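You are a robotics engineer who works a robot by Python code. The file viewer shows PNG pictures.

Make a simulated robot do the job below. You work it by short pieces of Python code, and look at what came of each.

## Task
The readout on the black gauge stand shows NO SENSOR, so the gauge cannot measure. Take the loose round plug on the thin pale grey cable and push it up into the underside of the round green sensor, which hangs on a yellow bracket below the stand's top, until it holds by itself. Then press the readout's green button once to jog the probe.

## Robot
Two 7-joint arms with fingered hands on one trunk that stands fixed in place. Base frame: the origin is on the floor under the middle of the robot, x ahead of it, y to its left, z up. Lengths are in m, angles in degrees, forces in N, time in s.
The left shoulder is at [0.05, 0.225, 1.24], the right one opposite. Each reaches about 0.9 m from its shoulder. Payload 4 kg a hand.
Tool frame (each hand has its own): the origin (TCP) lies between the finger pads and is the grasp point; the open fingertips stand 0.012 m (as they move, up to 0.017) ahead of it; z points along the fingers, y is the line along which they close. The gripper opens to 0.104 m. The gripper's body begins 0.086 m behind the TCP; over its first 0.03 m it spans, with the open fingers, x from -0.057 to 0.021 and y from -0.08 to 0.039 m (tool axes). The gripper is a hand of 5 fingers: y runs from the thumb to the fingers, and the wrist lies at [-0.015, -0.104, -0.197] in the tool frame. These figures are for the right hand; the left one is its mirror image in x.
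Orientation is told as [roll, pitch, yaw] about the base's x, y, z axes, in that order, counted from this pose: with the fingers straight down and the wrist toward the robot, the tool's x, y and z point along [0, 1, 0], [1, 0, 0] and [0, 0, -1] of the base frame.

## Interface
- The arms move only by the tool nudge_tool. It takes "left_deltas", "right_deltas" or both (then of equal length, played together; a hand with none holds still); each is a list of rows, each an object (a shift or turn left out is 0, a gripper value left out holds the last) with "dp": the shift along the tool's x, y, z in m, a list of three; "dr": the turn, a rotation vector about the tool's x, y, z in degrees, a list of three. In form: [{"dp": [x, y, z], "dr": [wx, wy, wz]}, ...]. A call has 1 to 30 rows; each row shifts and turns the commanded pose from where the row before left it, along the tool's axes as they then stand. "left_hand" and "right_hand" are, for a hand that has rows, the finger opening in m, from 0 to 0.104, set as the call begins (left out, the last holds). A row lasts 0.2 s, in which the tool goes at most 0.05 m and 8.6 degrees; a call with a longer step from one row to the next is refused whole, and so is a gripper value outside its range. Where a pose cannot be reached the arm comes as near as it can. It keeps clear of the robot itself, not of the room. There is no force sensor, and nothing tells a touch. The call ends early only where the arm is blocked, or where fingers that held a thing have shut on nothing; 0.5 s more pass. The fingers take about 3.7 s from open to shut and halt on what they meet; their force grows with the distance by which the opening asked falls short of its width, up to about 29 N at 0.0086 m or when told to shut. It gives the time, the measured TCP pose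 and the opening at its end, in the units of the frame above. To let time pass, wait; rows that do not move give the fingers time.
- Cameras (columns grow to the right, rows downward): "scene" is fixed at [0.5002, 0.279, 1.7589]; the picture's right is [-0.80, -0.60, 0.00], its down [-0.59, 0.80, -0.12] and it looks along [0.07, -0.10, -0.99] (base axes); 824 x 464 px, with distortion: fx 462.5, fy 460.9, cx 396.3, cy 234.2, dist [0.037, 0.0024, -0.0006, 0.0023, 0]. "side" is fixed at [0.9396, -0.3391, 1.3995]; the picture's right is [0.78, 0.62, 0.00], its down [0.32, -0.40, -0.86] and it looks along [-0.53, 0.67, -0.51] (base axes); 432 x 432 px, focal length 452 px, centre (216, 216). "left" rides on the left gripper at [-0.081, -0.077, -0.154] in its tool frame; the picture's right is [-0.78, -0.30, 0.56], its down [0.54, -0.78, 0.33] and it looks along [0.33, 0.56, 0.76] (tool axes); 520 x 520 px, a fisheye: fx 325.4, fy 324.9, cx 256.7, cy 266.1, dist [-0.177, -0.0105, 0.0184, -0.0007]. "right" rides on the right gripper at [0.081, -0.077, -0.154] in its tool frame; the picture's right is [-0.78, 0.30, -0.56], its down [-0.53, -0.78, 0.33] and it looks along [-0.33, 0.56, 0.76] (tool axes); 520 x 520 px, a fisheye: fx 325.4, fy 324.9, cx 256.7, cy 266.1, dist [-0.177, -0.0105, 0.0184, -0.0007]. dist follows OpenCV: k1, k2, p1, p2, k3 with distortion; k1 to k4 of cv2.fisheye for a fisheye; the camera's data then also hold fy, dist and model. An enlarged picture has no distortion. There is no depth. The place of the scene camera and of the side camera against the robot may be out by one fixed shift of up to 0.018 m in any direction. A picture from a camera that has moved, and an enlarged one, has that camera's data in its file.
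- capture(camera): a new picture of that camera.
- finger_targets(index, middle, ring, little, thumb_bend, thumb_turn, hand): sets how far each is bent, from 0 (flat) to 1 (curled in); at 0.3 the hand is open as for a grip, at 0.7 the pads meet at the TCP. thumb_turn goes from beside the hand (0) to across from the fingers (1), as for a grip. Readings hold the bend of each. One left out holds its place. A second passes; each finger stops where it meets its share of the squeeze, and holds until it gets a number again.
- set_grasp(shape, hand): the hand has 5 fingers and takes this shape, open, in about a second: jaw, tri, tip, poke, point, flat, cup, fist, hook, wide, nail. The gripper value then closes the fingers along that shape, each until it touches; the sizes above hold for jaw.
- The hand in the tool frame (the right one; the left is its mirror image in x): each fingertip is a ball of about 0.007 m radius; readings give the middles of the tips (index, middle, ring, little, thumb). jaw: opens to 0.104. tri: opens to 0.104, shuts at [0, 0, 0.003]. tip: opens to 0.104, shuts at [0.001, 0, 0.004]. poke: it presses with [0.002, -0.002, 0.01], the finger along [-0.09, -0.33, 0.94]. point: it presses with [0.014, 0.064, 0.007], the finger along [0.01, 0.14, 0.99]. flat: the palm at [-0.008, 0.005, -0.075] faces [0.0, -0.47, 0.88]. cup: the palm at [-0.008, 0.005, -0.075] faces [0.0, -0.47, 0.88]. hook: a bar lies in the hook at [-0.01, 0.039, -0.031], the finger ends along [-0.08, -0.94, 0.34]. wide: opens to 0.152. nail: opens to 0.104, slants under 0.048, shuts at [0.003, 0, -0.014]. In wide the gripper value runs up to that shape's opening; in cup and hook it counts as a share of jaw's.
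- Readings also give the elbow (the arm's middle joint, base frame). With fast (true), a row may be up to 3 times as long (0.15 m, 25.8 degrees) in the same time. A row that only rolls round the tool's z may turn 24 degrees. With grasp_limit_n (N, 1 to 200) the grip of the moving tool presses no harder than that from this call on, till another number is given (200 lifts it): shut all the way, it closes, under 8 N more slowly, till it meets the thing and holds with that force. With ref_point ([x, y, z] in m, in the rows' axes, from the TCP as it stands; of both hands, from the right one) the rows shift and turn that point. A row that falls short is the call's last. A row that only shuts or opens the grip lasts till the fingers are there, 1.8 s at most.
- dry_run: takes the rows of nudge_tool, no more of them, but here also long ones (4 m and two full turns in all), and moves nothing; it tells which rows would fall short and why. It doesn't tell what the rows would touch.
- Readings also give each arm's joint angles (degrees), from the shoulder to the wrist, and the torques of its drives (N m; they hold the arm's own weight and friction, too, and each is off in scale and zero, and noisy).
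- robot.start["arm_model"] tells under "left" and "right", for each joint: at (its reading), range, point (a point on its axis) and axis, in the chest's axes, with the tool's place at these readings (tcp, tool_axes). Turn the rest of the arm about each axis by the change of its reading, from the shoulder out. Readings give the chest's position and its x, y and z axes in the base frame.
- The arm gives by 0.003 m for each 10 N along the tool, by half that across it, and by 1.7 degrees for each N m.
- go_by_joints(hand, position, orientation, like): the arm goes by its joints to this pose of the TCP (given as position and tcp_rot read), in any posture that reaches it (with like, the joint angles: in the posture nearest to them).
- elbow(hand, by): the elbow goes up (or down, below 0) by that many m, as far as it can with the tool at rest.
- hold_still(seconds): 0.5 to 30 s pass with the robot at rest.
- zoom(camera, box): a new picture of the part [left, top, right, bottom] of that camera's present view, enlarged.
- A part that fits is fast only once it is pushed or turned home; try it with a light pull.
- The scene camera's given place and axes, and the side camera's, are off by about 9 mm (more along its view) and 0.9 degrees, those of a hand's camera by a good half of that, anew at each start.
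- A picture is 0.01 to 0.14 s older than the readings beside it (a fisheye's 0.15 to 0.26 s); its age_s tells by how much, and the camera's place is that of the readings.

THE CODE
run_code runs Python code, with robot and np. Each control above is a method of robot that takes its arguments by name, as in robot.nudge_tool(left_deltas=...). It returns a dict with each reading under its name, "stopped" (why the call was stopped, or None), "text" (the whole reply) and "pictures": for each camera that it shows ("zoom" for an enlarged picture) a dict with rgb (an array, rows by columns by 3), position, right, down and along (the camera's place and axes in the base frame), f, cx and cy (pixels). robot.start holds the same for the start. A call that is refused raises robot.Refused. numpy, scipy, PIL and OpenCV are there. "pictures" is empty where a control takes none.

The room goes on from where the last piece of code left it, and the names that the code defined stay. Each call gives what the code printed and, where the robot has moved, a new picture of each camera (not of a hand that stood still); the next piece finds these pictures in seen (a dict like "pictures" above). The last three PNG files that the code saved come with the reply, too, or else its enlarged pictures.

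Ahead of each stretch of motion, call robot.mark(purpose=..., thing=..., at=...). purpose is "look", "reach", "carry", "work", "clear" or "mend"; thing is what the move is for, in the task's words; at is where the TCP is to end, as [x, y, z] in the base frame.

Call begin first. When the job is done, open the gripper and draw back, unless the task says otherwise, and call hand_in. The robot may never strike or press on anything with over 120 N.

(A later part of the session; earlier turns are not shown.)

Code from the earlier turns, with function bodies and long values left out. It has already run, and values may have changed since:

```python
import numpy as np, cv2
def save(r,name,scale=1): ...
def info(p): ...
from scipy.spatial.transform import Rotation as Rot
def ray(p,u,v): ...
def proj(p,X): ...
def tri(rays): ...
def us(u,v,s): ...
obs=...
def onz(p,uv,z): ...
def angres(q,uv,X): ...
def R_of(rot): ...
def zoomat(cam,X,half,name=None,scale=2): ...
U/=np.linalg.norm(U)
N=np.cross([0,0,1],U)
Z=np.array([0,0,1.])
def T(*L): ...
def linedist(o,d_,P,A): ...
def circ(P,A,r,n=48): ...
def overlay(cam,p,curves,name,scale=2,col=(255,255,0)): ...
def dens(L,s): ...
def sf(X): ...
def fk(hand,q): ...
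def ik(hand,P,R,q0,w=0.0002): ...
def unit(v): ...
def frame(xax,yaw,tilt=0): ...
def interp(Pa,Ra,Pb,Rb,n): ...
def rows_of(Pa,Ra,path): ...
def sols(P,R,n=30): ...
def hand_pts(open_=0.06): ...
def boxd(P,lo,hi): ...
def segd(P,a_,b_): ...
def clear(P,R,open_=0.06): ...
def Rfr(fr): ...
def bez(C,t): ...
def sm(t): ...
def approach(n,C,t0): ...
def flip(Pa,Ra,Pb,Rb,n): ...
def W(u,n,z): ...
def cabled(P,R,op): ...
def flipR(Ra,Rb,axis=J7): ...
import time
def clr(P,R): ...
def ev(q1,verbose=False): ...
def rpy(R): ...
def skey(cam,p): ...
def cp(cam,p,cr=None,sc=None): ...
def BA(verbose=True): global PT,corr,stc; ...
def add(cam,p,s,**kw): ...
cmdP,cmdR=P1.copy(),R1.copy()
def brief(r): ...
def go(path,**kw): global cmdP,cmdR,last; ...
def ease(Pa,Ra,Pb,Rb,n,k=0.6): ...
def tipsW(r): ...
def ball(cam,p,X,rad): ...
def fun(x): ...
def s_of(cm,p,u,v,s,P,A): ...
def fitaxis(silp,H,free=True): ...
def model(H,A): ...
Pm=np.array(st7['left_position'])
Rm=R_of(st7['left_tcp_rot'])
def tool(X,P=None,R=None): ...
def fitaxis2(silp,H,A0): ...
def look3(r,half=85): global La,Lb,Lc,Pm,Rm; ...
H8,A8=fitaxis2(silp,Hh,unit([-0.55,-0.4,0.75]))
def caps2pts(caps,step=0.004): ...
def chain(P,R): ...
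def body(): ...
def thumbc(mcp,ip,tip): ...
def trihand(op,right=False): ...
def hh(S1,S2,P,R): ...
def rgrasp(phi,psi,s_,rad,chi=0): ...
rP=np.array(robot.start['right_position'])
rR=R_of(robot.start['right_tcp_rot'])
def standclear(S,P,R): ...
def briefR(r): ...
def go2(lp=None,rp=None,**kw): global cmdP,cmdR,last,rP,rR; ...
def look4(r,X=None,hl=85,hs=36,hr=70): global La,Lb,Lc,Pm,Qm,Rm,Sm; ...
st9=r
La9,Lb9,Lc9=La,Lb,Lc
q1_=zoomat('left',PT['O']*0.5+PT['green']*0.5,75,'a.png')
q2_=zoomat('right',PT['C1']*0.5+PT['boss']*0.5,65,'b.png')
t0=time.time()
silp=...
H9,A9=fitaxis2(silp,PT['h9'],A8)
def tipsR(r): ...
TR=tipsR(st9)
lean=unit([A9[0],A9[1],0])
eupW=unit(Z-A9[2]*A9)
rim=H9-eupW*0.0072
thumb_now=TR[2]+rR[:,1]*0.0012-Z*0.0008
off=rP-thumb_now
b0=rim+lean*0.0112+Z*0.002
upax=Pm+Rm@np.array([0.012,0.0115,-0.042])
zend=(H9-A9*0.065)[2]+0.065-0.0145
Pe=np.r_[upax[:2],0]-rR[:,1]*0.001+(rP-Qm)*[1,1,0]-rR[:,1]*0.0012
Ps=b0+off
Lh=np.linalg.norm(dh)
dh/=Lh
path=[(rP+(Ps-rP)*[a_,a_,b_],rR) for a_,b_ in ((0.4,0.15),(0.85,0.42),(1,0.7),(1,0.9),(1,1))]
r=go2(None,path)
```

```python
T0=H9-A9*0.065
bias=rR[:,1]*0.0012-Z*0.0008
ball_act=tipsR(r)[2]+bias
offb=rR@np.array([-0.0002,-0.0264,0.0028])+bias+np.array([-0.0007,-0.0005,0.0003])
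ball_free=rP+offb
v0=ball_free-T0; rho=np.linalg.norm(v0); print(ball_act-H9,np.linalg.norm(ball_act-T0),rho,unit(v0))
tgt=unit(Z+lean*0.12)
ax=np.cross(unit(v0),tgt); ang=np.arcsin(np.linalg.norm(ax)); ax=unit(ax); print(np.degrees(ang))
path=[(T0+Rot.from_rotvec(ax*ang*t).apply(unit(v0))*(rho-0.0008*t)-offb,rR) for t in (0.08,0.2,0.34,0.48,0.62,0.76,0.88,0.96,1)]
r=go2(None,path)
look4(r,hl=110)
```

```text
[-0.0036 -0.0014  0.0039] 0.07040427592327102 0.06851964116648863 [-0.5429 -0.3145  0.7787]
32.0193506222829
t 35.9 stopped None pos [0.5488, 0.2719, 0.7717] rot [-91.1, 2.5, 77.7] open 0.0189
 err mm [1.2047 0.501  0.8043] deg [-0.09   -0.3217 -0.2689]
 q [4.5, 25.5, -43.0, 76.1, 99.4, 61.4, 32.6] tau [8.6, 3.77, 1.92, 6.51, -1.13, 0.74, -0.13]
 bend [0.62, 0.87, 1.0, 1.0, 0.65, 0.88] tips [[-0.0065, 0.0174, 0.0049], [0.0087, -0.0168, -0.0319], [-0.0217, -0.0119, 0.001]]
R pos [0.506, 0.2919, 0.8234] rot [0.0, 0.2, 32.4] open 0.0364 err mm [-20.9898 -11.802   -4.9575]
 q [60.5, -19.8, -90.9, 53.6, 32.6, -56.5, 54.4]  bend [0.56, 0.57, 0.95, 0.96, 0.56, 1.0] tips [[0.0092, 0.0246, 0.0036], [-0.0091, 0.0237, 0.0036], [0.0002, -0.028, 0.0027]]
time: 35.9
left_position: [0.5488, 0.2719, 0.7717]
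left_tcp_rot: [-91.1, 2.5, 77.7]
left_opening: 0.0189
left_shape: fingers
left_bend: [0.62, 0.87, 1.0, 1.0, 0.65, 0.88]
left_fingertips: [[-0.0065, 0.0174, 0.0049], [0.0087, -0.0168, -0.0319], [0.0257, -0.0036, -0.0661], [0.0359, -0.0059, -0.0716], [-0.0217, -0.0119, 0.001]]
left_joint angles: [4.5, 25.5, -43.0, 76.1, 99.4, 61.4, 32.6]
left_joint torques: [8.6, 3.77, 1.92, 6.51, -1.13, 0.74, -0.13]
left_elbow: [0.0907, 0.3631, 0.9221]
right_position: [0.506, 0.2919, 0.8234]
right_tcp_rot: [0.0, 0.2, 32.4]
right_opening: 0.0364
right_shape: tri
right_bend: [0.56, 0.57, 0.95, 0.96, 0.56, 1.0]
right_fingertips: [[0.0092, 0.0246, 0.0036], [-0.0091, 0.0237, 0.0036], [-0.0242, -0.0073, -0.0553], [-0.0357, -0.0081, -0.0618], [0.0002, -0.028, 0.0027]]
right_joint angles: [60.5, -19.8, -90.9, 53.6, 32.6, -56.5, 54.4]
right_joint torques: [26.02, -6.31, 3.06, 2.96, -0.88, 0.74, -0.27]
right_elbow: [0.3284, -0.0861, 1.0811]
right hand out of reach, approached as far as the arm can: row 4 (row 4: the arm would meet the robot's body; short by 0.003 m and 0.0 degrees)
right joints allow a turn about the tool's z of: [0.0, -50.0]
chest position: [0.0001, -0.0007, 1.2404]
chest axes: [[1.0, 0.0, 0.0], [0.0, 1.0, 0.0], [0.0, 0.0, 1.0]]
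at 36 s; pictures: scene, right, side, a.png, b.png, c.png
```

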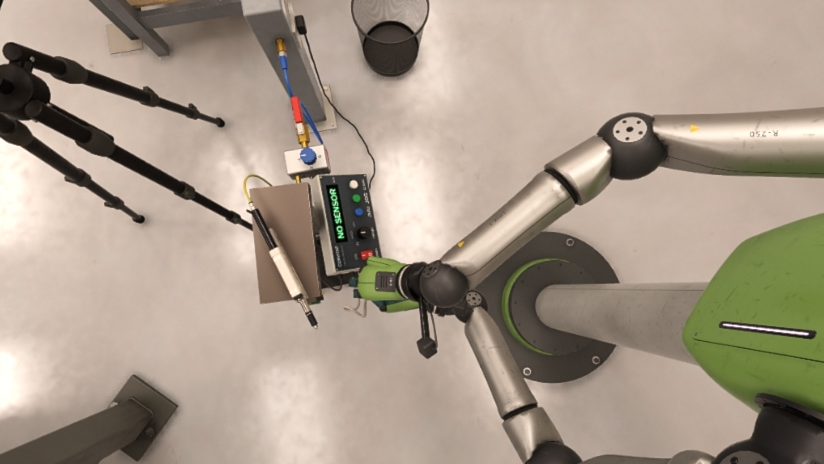

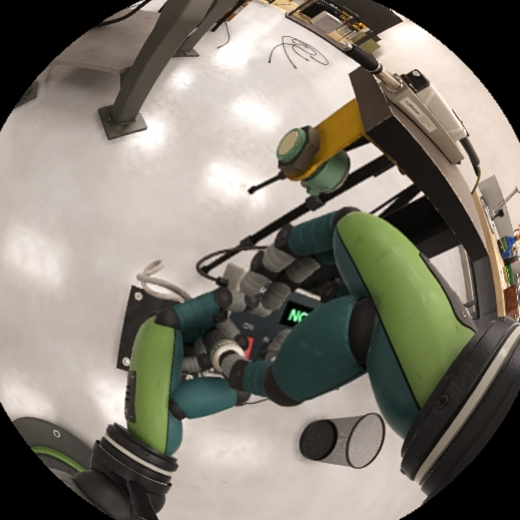

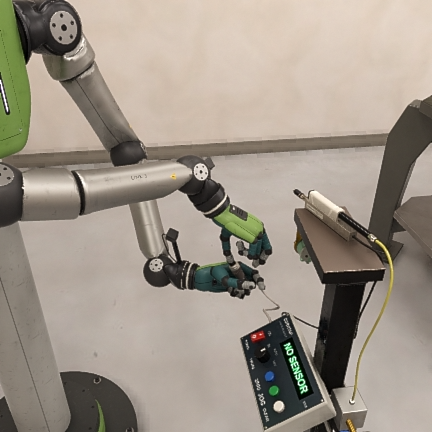

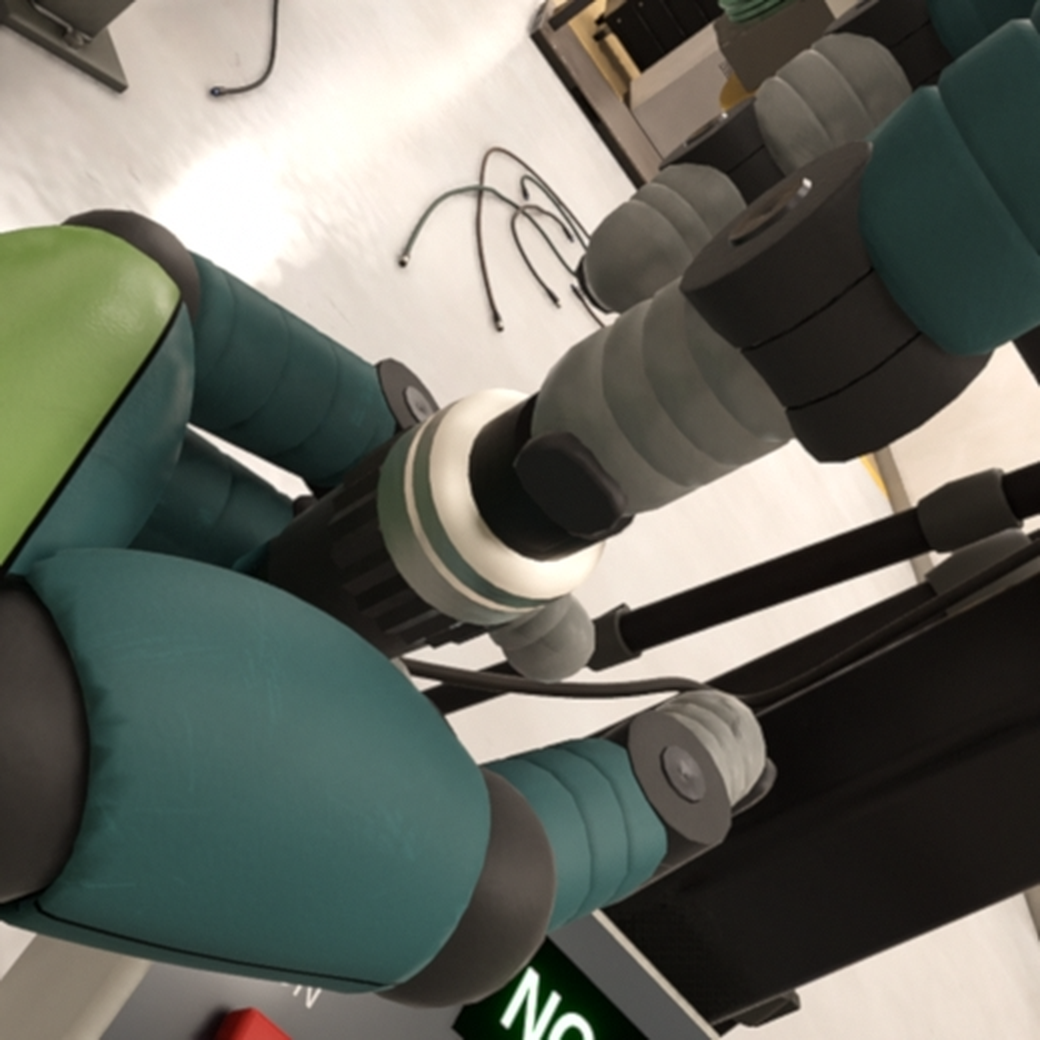

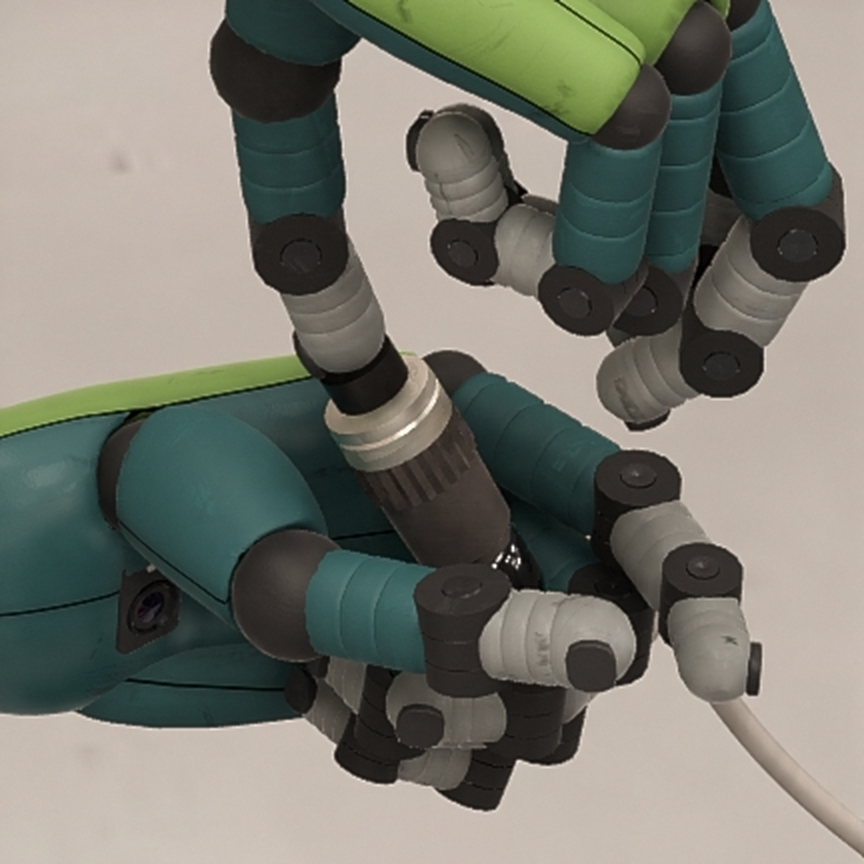

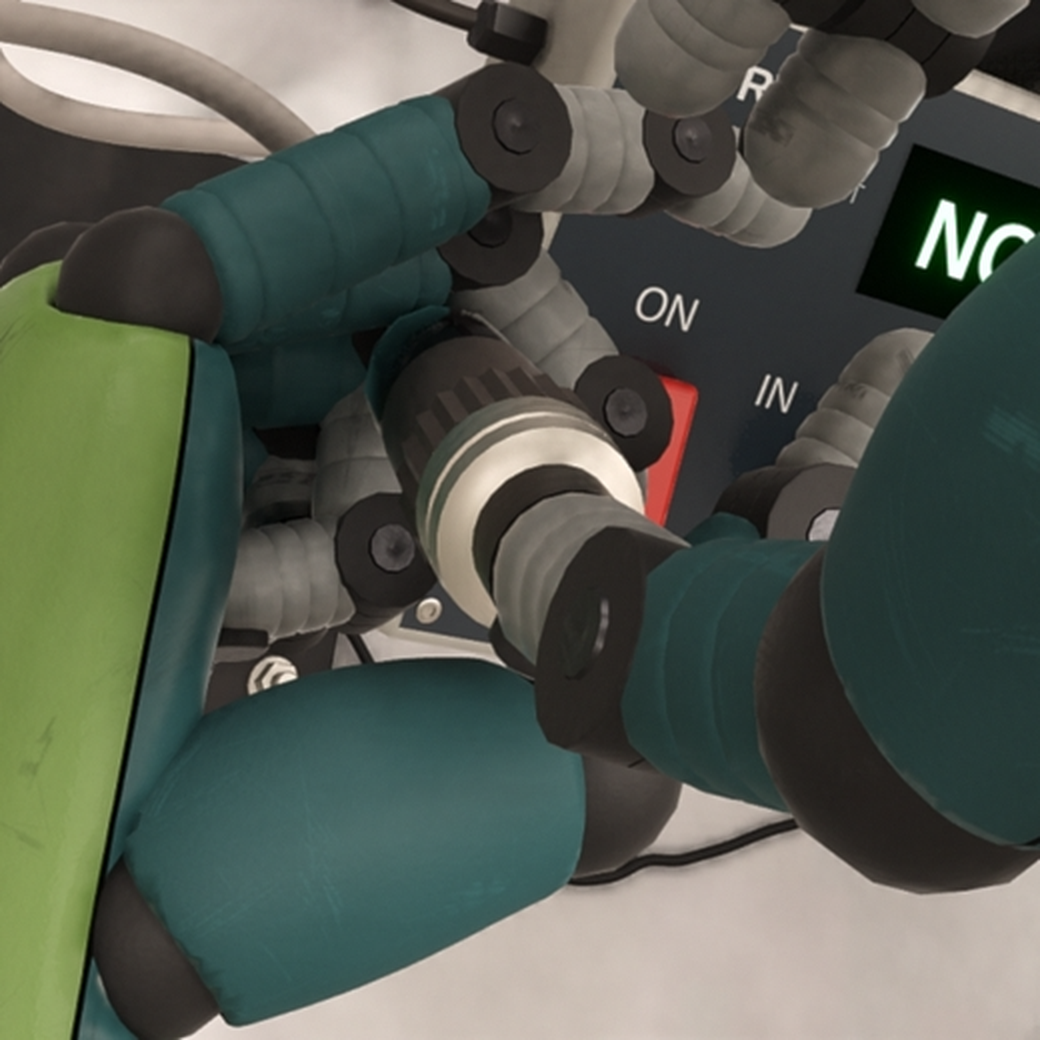

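```python
st10=r
rP=np.array(r['right_position'])+np.array([0.0017,0.0005,-0.0006])
ball_act=tipsR(r)[2]+bias
bt=tool(ball_act); Tt=np.array([0.0119,0.0149,-0.0387]); rho=np.linalg.norm(bt-Tt); print(bt,rho)
be=np.array([0,0.008,-0.055]); be[0]=Tt[0]-np.sqrt(rho**2-np.sum((be[1:]-Tt[1:])**2)); print(be)
Pa=cmdP.copy(); path=[]
for t in (0.1,0.28,0.5,0.72,0.9,1.0):
    b_=Tt+unit((bt-Tt)*(1-t)+(be-Tt)*t)*rho
    d_=-Rm@(b_-bt); d_[:2]*=0.9; d_[2]+=0.0005*t
    path.append((Pa+d_,cmdR))
print(path[-1][0]-Pa)
dr=robot.dry_run(left_deltas=rows_of(cmdP,cmdR,path))['text'].split('\n')[0]; print(dr)
if 'every row' in dr:
    r=go2(path,None); look4(r,hl=110)
```

```text
[-0.0491 -0.0104 -0.0643] 0.07086926954327809
[-0.0567  0.008  -0.055 ]
[-0.0117 -0.0147 -0.0065]
every row is in reach
t 37.8 stopped None pos [0.5369, 0.2585, 0.7621] rot [-91.0, 2.9, 77.6] open 0.0189
 err mm [ 0.9822  1.7869 -2.3384] deg [-0.4601 -0.1393 -0.3724]
 q [3.5, 23.9, -43.7, 75.5, 98.0, 62.7, 33.2] tau [10.92, 2.92, 2.4, 8.4, -2.21, 1.52, -0.16]
 bend [0.62, 0.86, 1.0, 1.0, 0.65, 0.88] tips [[-0.0065, 0.0174, 0.0049], [0.0124, -0.02, -0.028], [-0.0217, -0.0119, 0.001]]
R pos [0.506, 0.2922, 0.8281] rot [0.1, 0.6, 32.6] open 0.0348 err mm [-1.7 -0.2  5.3]
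 q [60.7, -19.9, -90.7, 53.7, 33.0, -56.9, 54.1]  bend [0.56, 0.57, 0.95, 0.96, 0.57, 1.0] tips [[0.0092, 0.0246, 0.0036], [-0.0091, 0.0237, 0.0036], [0.0, -0.0254, 0.0036]]
at 38 s; pictures: scene, left, side, a.png, b.png, c.png
```

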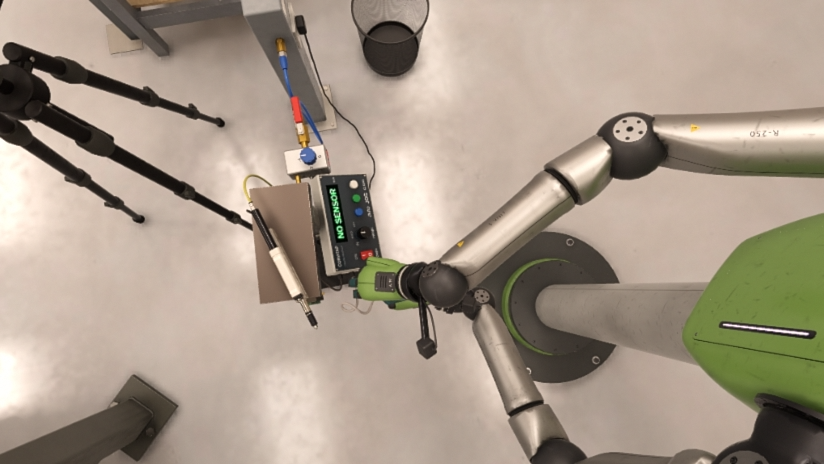

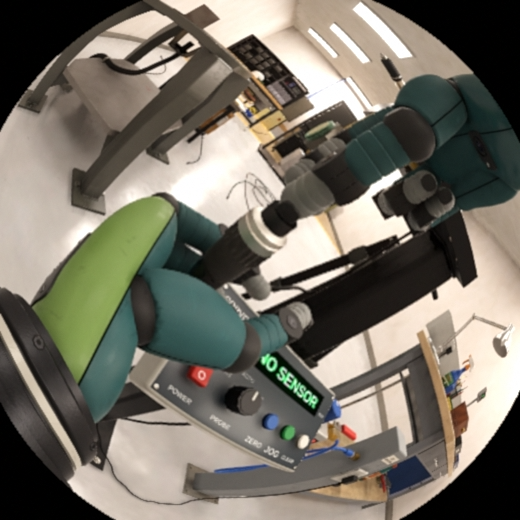

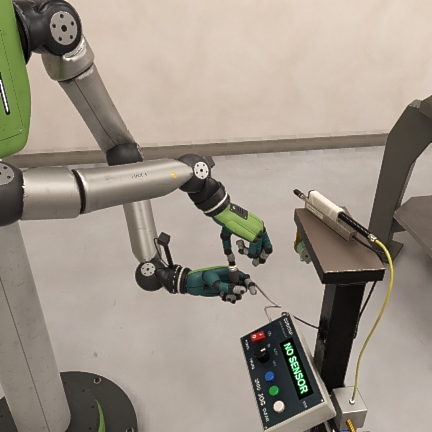

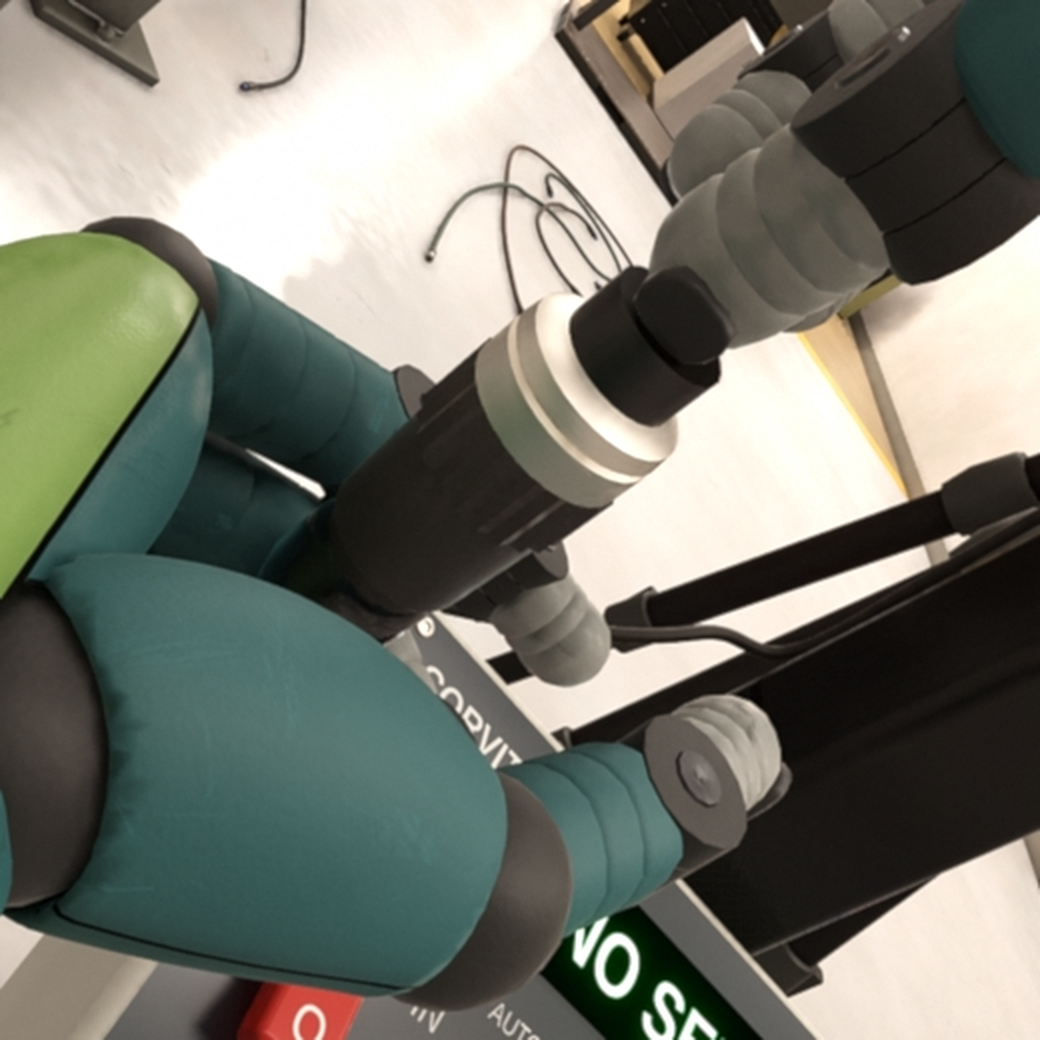

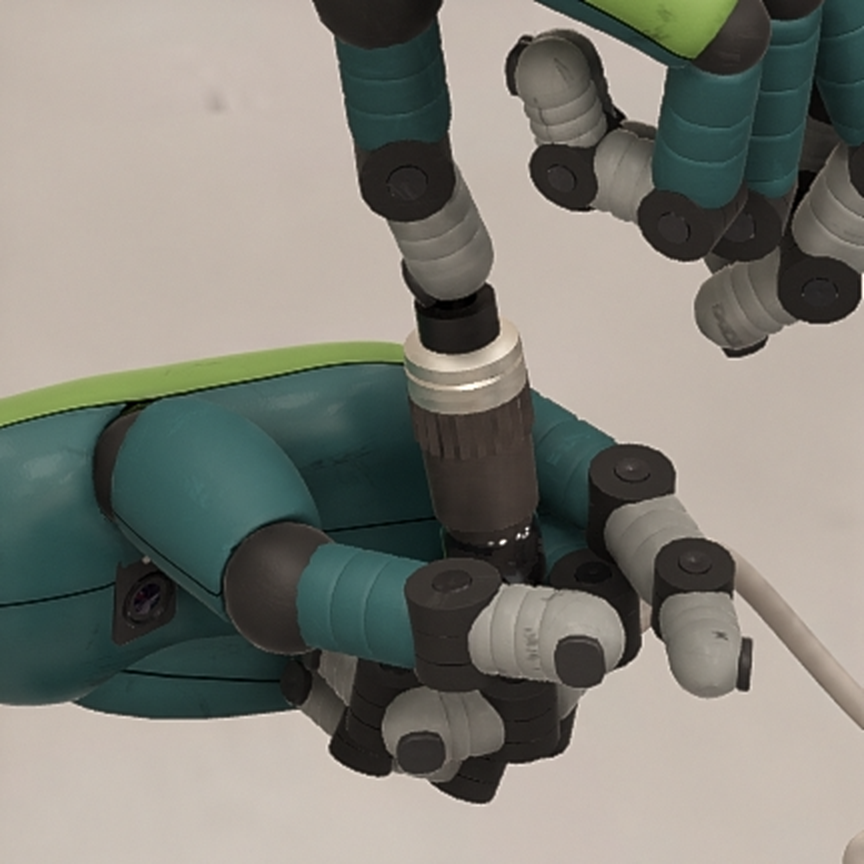

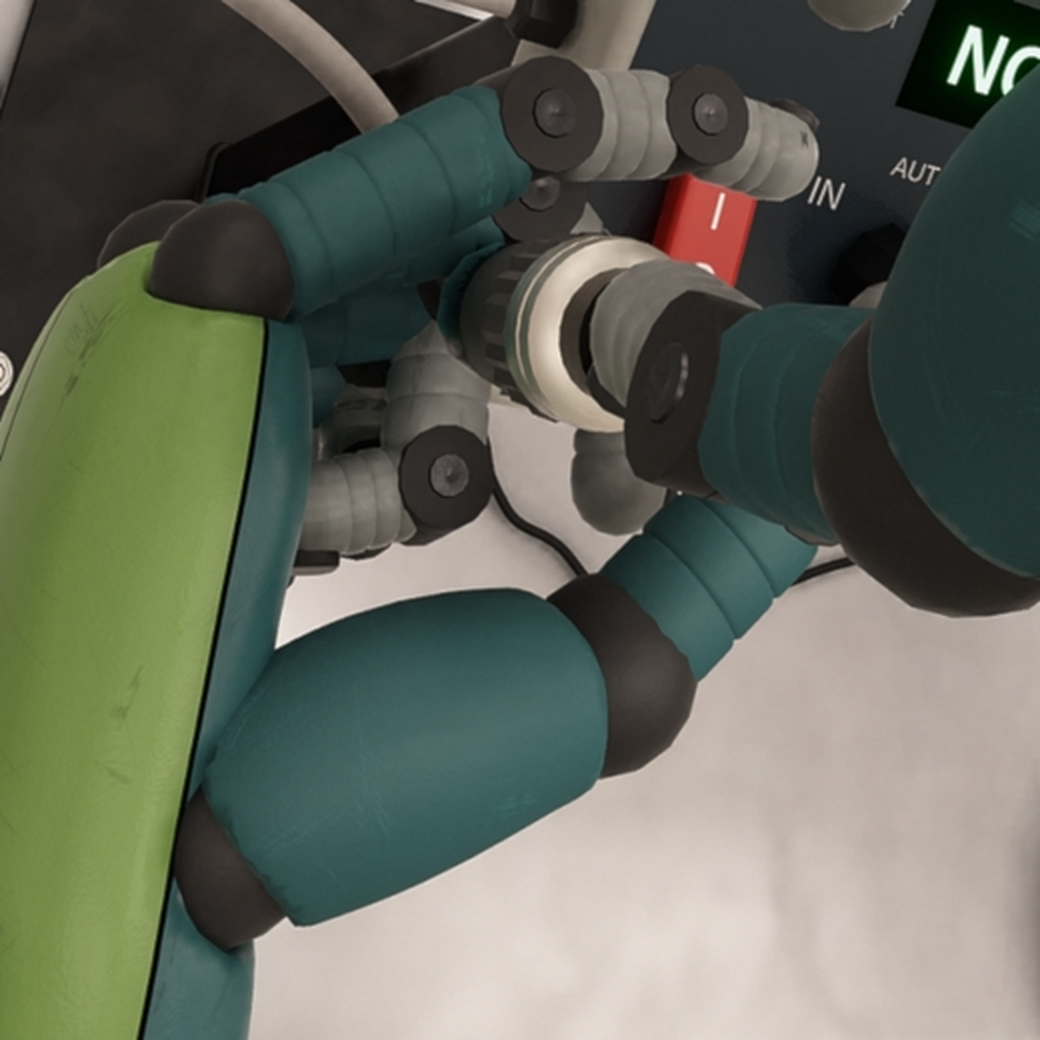

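```python
st11=r
silp=[('side',Lb,415,312,2,'n'),('side',Lb,418,338,2,'n'),('side',Lb,496,300,2,'n'),('side',Lb,500,328,2,'n'),('side',Lb,404,355,2,'c'),('side',Lb,409,390,2,'c'),('side',Lb,521,342,2,'c'),('side',Lb,527,378,2,'c'),
('side',Lb,423,460,2,'b'),('side',Lb,431,510,2,'b'),('side',Lb,534,450,2,'b'),('side',Lb,539,495,2,'b'),('side',Lb,445,545,2,'o'),('side',Lb,541,535,2,'o'),
('left',La,577,313,2,'n'),('left',La,628,268,2,'n'),('left',La,665,421,2,'n'),('left',La,715,381,2,'n'),('left',La,487,341,2,'c'),('left',La,540,299,2,'c'),('left',La,612,502,2,'c'),('left',La,665,460,2,'c'),('left',La,345,489,2,'b'),('left',La,405,428,2,'b'),('left',La,452,605,2,'b'),('left',La,520,560,2,'b')]
ball_act=tipsR(r)[2]+bias
A0=unit(Rm@np.array([-1,-0.1,-0.2]))
H11,A11=fitaxis2(silp,ball_act-A0*0.0063,A0)
for uv,s_ in (((487,341),0.0175),((612,502),0.0175),((577,313),0.007),((665,421),0.007)):
    print(-s_of('left',La,*uv,2,H11,A11)-s_)
print(H11,A11,'tool',tool(H11),Rm.T@A11,'tail',tool(H11-A11*0.065)); print(r['left_fingertips'])
for cam,p,nm in (('left',La,'a.png'),('side',Lb,'b.png'),('right',Lc,'c.png')):
    overlay(cam,p,model(H11,A11),nm)
for nm,L in (('ring dip pin',[('right',Lc,449,474,2)]),):
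    o,d_=ray(cp('right',Lc),*us(449,474,2)); o=tool(o); d_=Rm.T@d_; print(nm,o+d_*(0.0195-o[0])/d_[0])
print('mid pip pin',tool(T(('right',Lc,540,193,2),('side',Lb,593,572,2))[0]),'index pip pin',tool(T(('right',Lc,553,111,2),('side',Lb,632,469,2))[0]))
```

```text
[-0.    0.2   0.02 -0.03 -0.28 -0.16 -0.14 -0.05  0.37  0.39  0.26 -0.07 -0.18  0.1  -0.15 -0.01 -0.14 -0.33  0.26 -0.06 -0.07 -0.34 -0.78  0.01 -0.35  0.11
  2.09 -0.45]
0.0022954062118793785
0.0025527865883668323
0.0030831377532687986
0.002795539078865373
[0.4851 0.2802 0.8174] [-0.1944  0.0056  0.9809] tool [-0.0567  0.0073 -0.0542] [-0.981  -0.0858 -0.174 ] tail [ 0.0071  0.0129 -0.0429]
[[-0.0065, 0.0174, 0.0049], [0.0124, -0.02, -0.028], [0.0249, -0.0051, -0.0675], [0.0359, -0.0059, -0.0716], [-0.0217, -0.0119, 0.001]]
ring dip pin [ 0.0195 -0.0063 -0.0476]
mid pip pin [ 0.0002  0.0246 -0.0303] index pip pin [-0.0168  0.0342 -0.0327]
at 38 s; pictures: a.png, b.png, c.png
```

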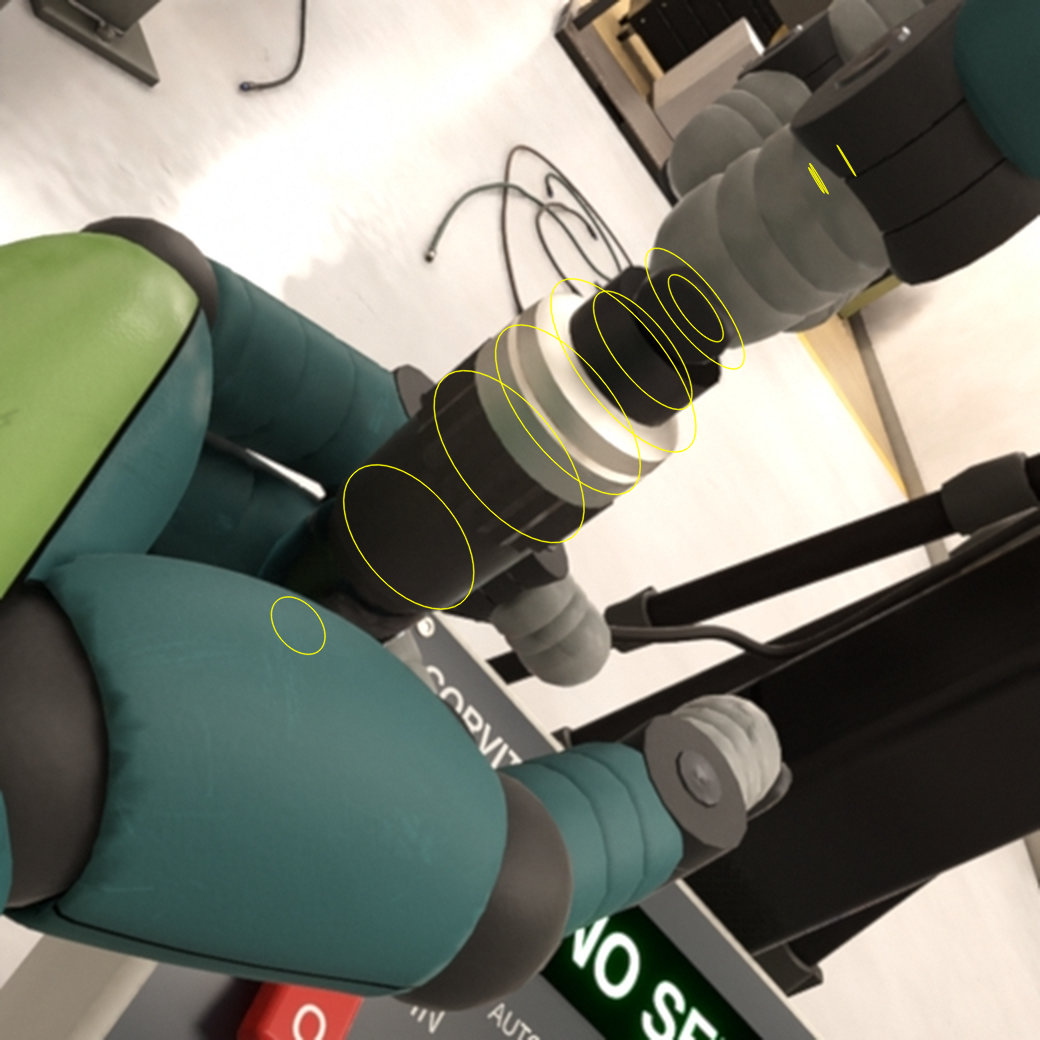

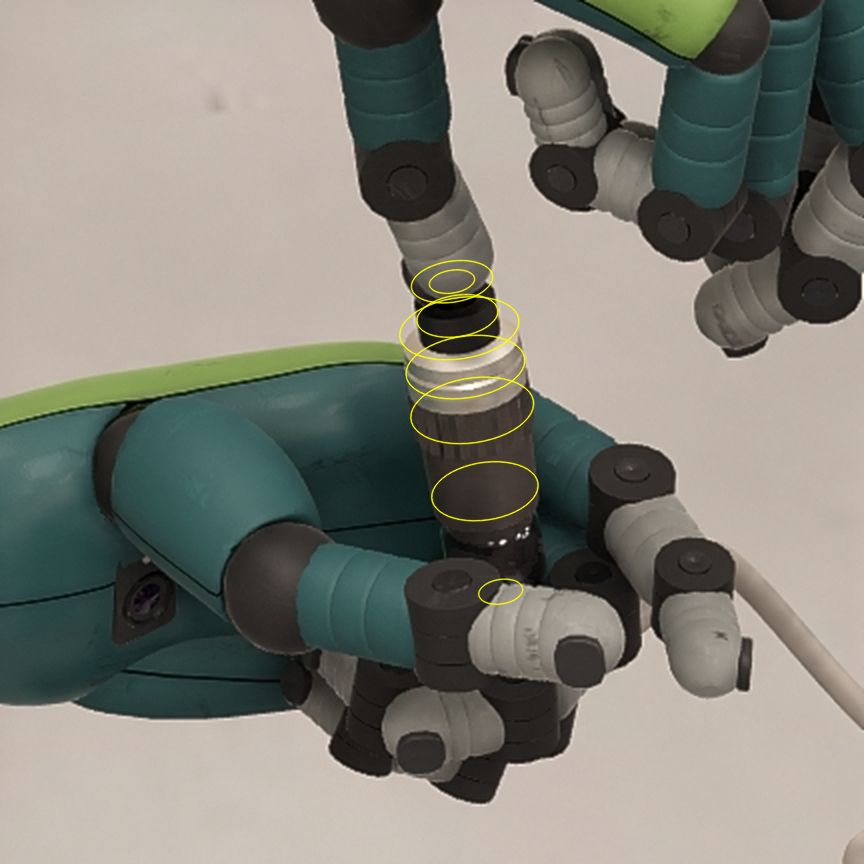

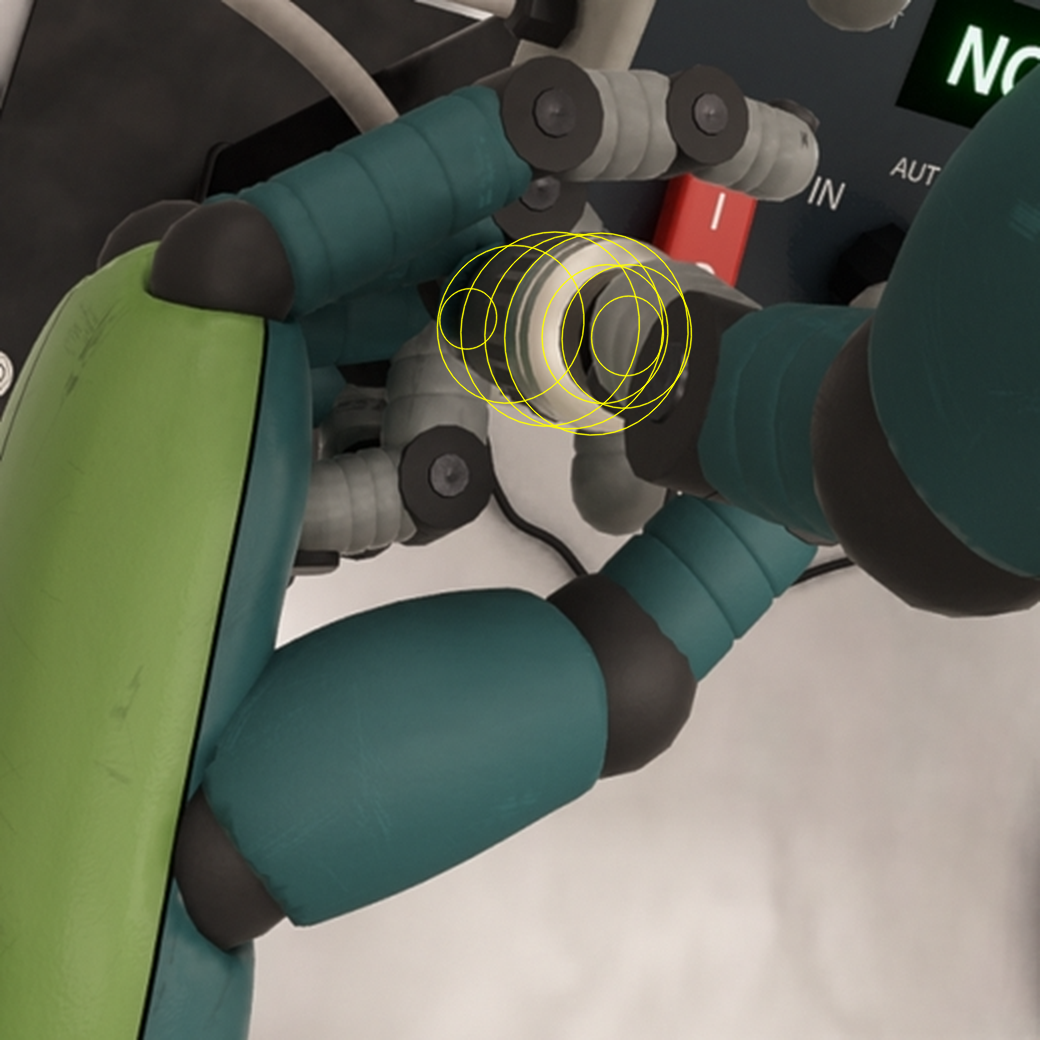

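```python
r=go2([(cmdP-Z*d_,cmdR) for d_ in (0.002,0.0045,0.0058)],None)
r=robot.finger_targets(index=0.86,thumb_bend=0.57,hand='left'); brief(r)
r=robot.hold_still(seconds=1.5); brief(r); briefR(r)
look4(r,hl=110)
```

```text
t 38.9 stopped None pos [0.5363, 0.2571, 0.7574] rot [-90.8, 2.7, 77.7] open 0.0189
 err mm [ 0.3822  0.3869 -1.2384] deg [-0.2224  0.0135 -0.2819]
 q [3.6, 23.4, -43.8, 74.5, 97.4, 63.1, 33.7] tau [9.46, 3.58, 2.88, 6.62, -1.21, 0.96, -0.2]
 bend [0.62, 0.86, 1.0, 1.0, 0.65, 0.88] tips [[-0.0065, 0.0174, 0.0049], [0.012, -0.0182, -0.0273], [-0.0217, -0.0119, 0.001]]
R pos [0.5061, 0.2919, 0.8245] rot [0.0, 0.2, 32.7] open 0.0359 err mm [-1.6 -0.5  1.7]
 q [60.5, -19.9, -90.8, 53.5, 32.6, -56.4, 54.3]  bend [0.56, 0.57, 0.95, 0.96, 0.56, 1.0] tips [[0.0092, 0.0246, 0.0036], [-0.0091, 0.0237, 0.0036], [0.0014, -0.0234, 0.0021]]
t 40.4 stopped None pos [0.5384, 0.2574, 0.759] rot [-90.9, 2.6, 77.7] open 0.0113
 err mm [2.4822 0.6869 0.3616] deg [-0.1457 -0.1053 -0.2775]
 q [3.6, 23.5, -43.7, 74.7, 97.6, 62.9, 33.5] tau [7.99, 3.83, 1.57, 6.53, -1.11, 0.72, -0.21]
 bend [0.81, 0.87, 1.0, 1.0, 0.58, 0.92] tips [[-0.004, -0.0155, -0.0156], [0.0094, -0.0202, -0.031], [-0.0178, -0.0271, 0.0032]]
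t 41.9 stopped None pos [0.5367, 0.2558, 0.7576] rot [-90.8, 2.5, 77.8] open 0.017
 err mm [ 0.7822 -0.9131 -1.0384] deg [-0.0269 -0.0287 -0.182 ]
 q [3.6, 23.5, -43.8, 74.6, 97.5, 63.0, 33.6] tau [9.43, 3.34, 2.33, 6.69, -1.3, 0.98, -0.18]
 bend [0.83, 0.88, 1.0, 1.0, 0.44, 0.94] tips [[-0.0036, -0.0157, -0.0221], [0.008, -0.018, -0.032], [-0.0178, -0.0271, 0.0032]]
R pos [0.5066, 0.2914, 0.8244] rot [0.0, 0.1, 32.5] open 0.0351 err mm [-1.1 -1.   1.6]
 q [60.5, -19.8, -90.9, 53.5, 32.6, -56.4, 54.3]  bend [0.56, 0.57, 0.95, 0.96, 0.57, 1.0] tips [[0.0092, 0.0246, 0.0036], [-0.0091, 0.0237, 0.0036], [0.0007, -0.025, 0.0026]]
at 42 s; pictures: scene, left, side, a.png, b.png, c.png
```

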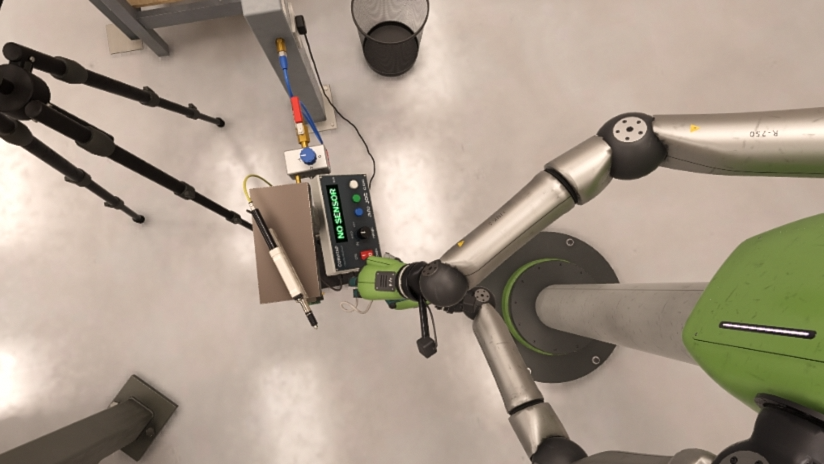

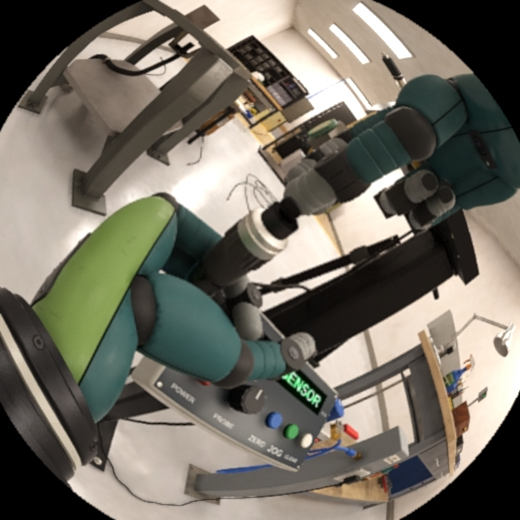

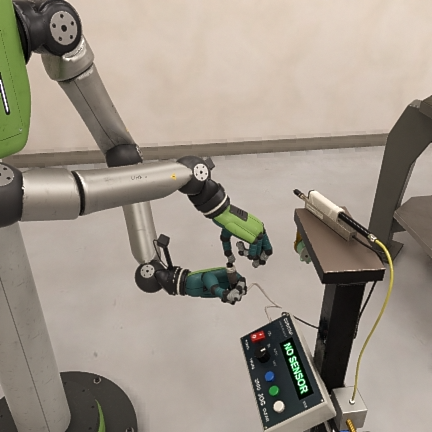

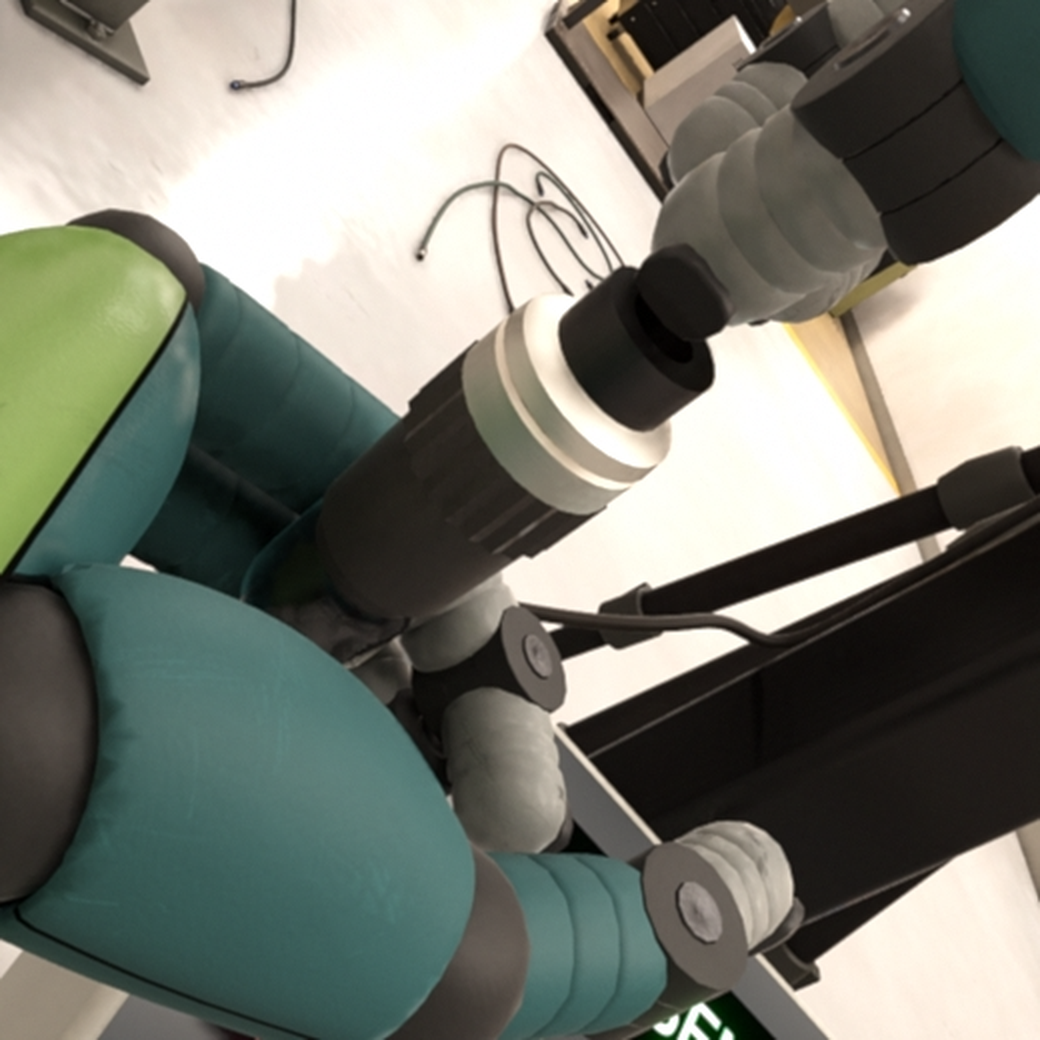

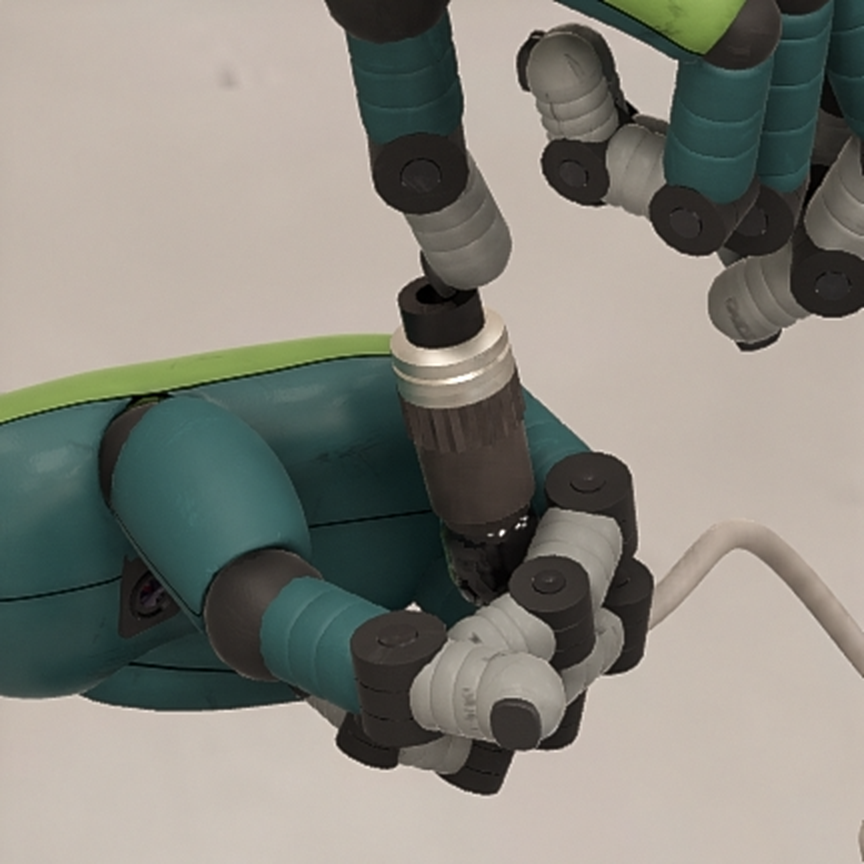

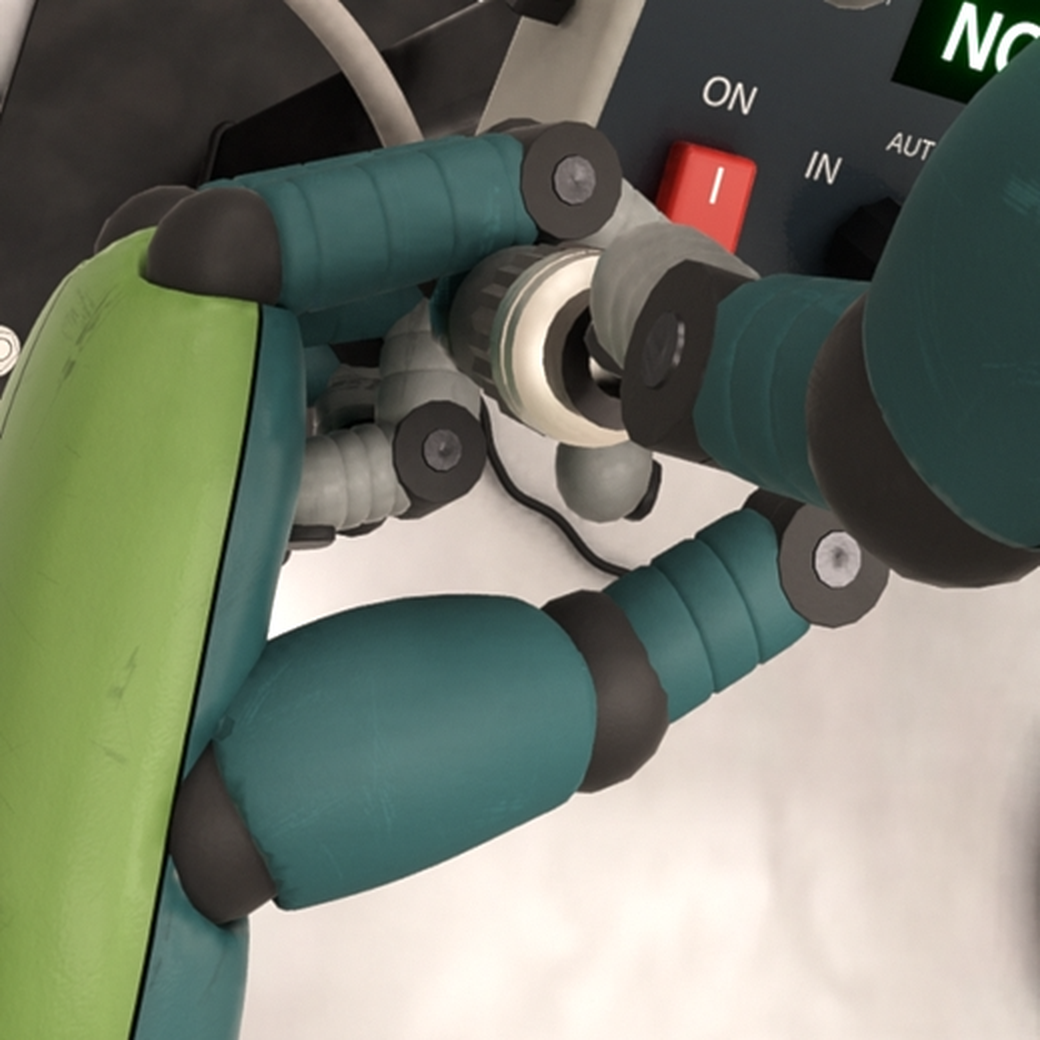

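```python
r=robot.finger_targets(middle=0.81,hand='left'); brief(r); briefR(r)
look4(r,hl=110)
```

```text
t 43.2 stopped None pos [0.5367, 0.2556, 0.7578] rot [-90.9, 2.6, 77.7] open 0.0234
 err mm [ 0.7822 -1.1131 -0.8384] deg [-0.1457 -0.1053 -0.2775]
 q [3.6, 23.4, -43.8, 74.5, 97.4, 63.1, 33.6] tau [9.07, 3.58, 2.49, 6.61, -1.11, 0.97, -0.16]
 bend [0.86, 0.81, 1.0, 1.0, 0.44, 0.94] tips [[-0.0034, -0.0132, -0.0291], [0.0093, -0.0135, -0.0171], [-0.0178, -0.0271, 0.0032]]
R pos [0.5066, 0.2916, 0.8245] rot [0.1, 0.1, 32.5] open 0.0353 err mm [-1.1 -0.8  1.7]
 q [60.5, -19.8, -90.9, 53.5, 32.6, -56.4, 54.3]  bend [0.56, 0.57, 0.95, 0.96, 0.57, 1.0] tips [[0.0092, 0.0246, 0.0036], [-0.0091, 0.0237, 0.0036], [-0.0002, -0.026, 0.0023]]
at 43 s; pictures: scene, left, side, a.png, b.png, c.png
```

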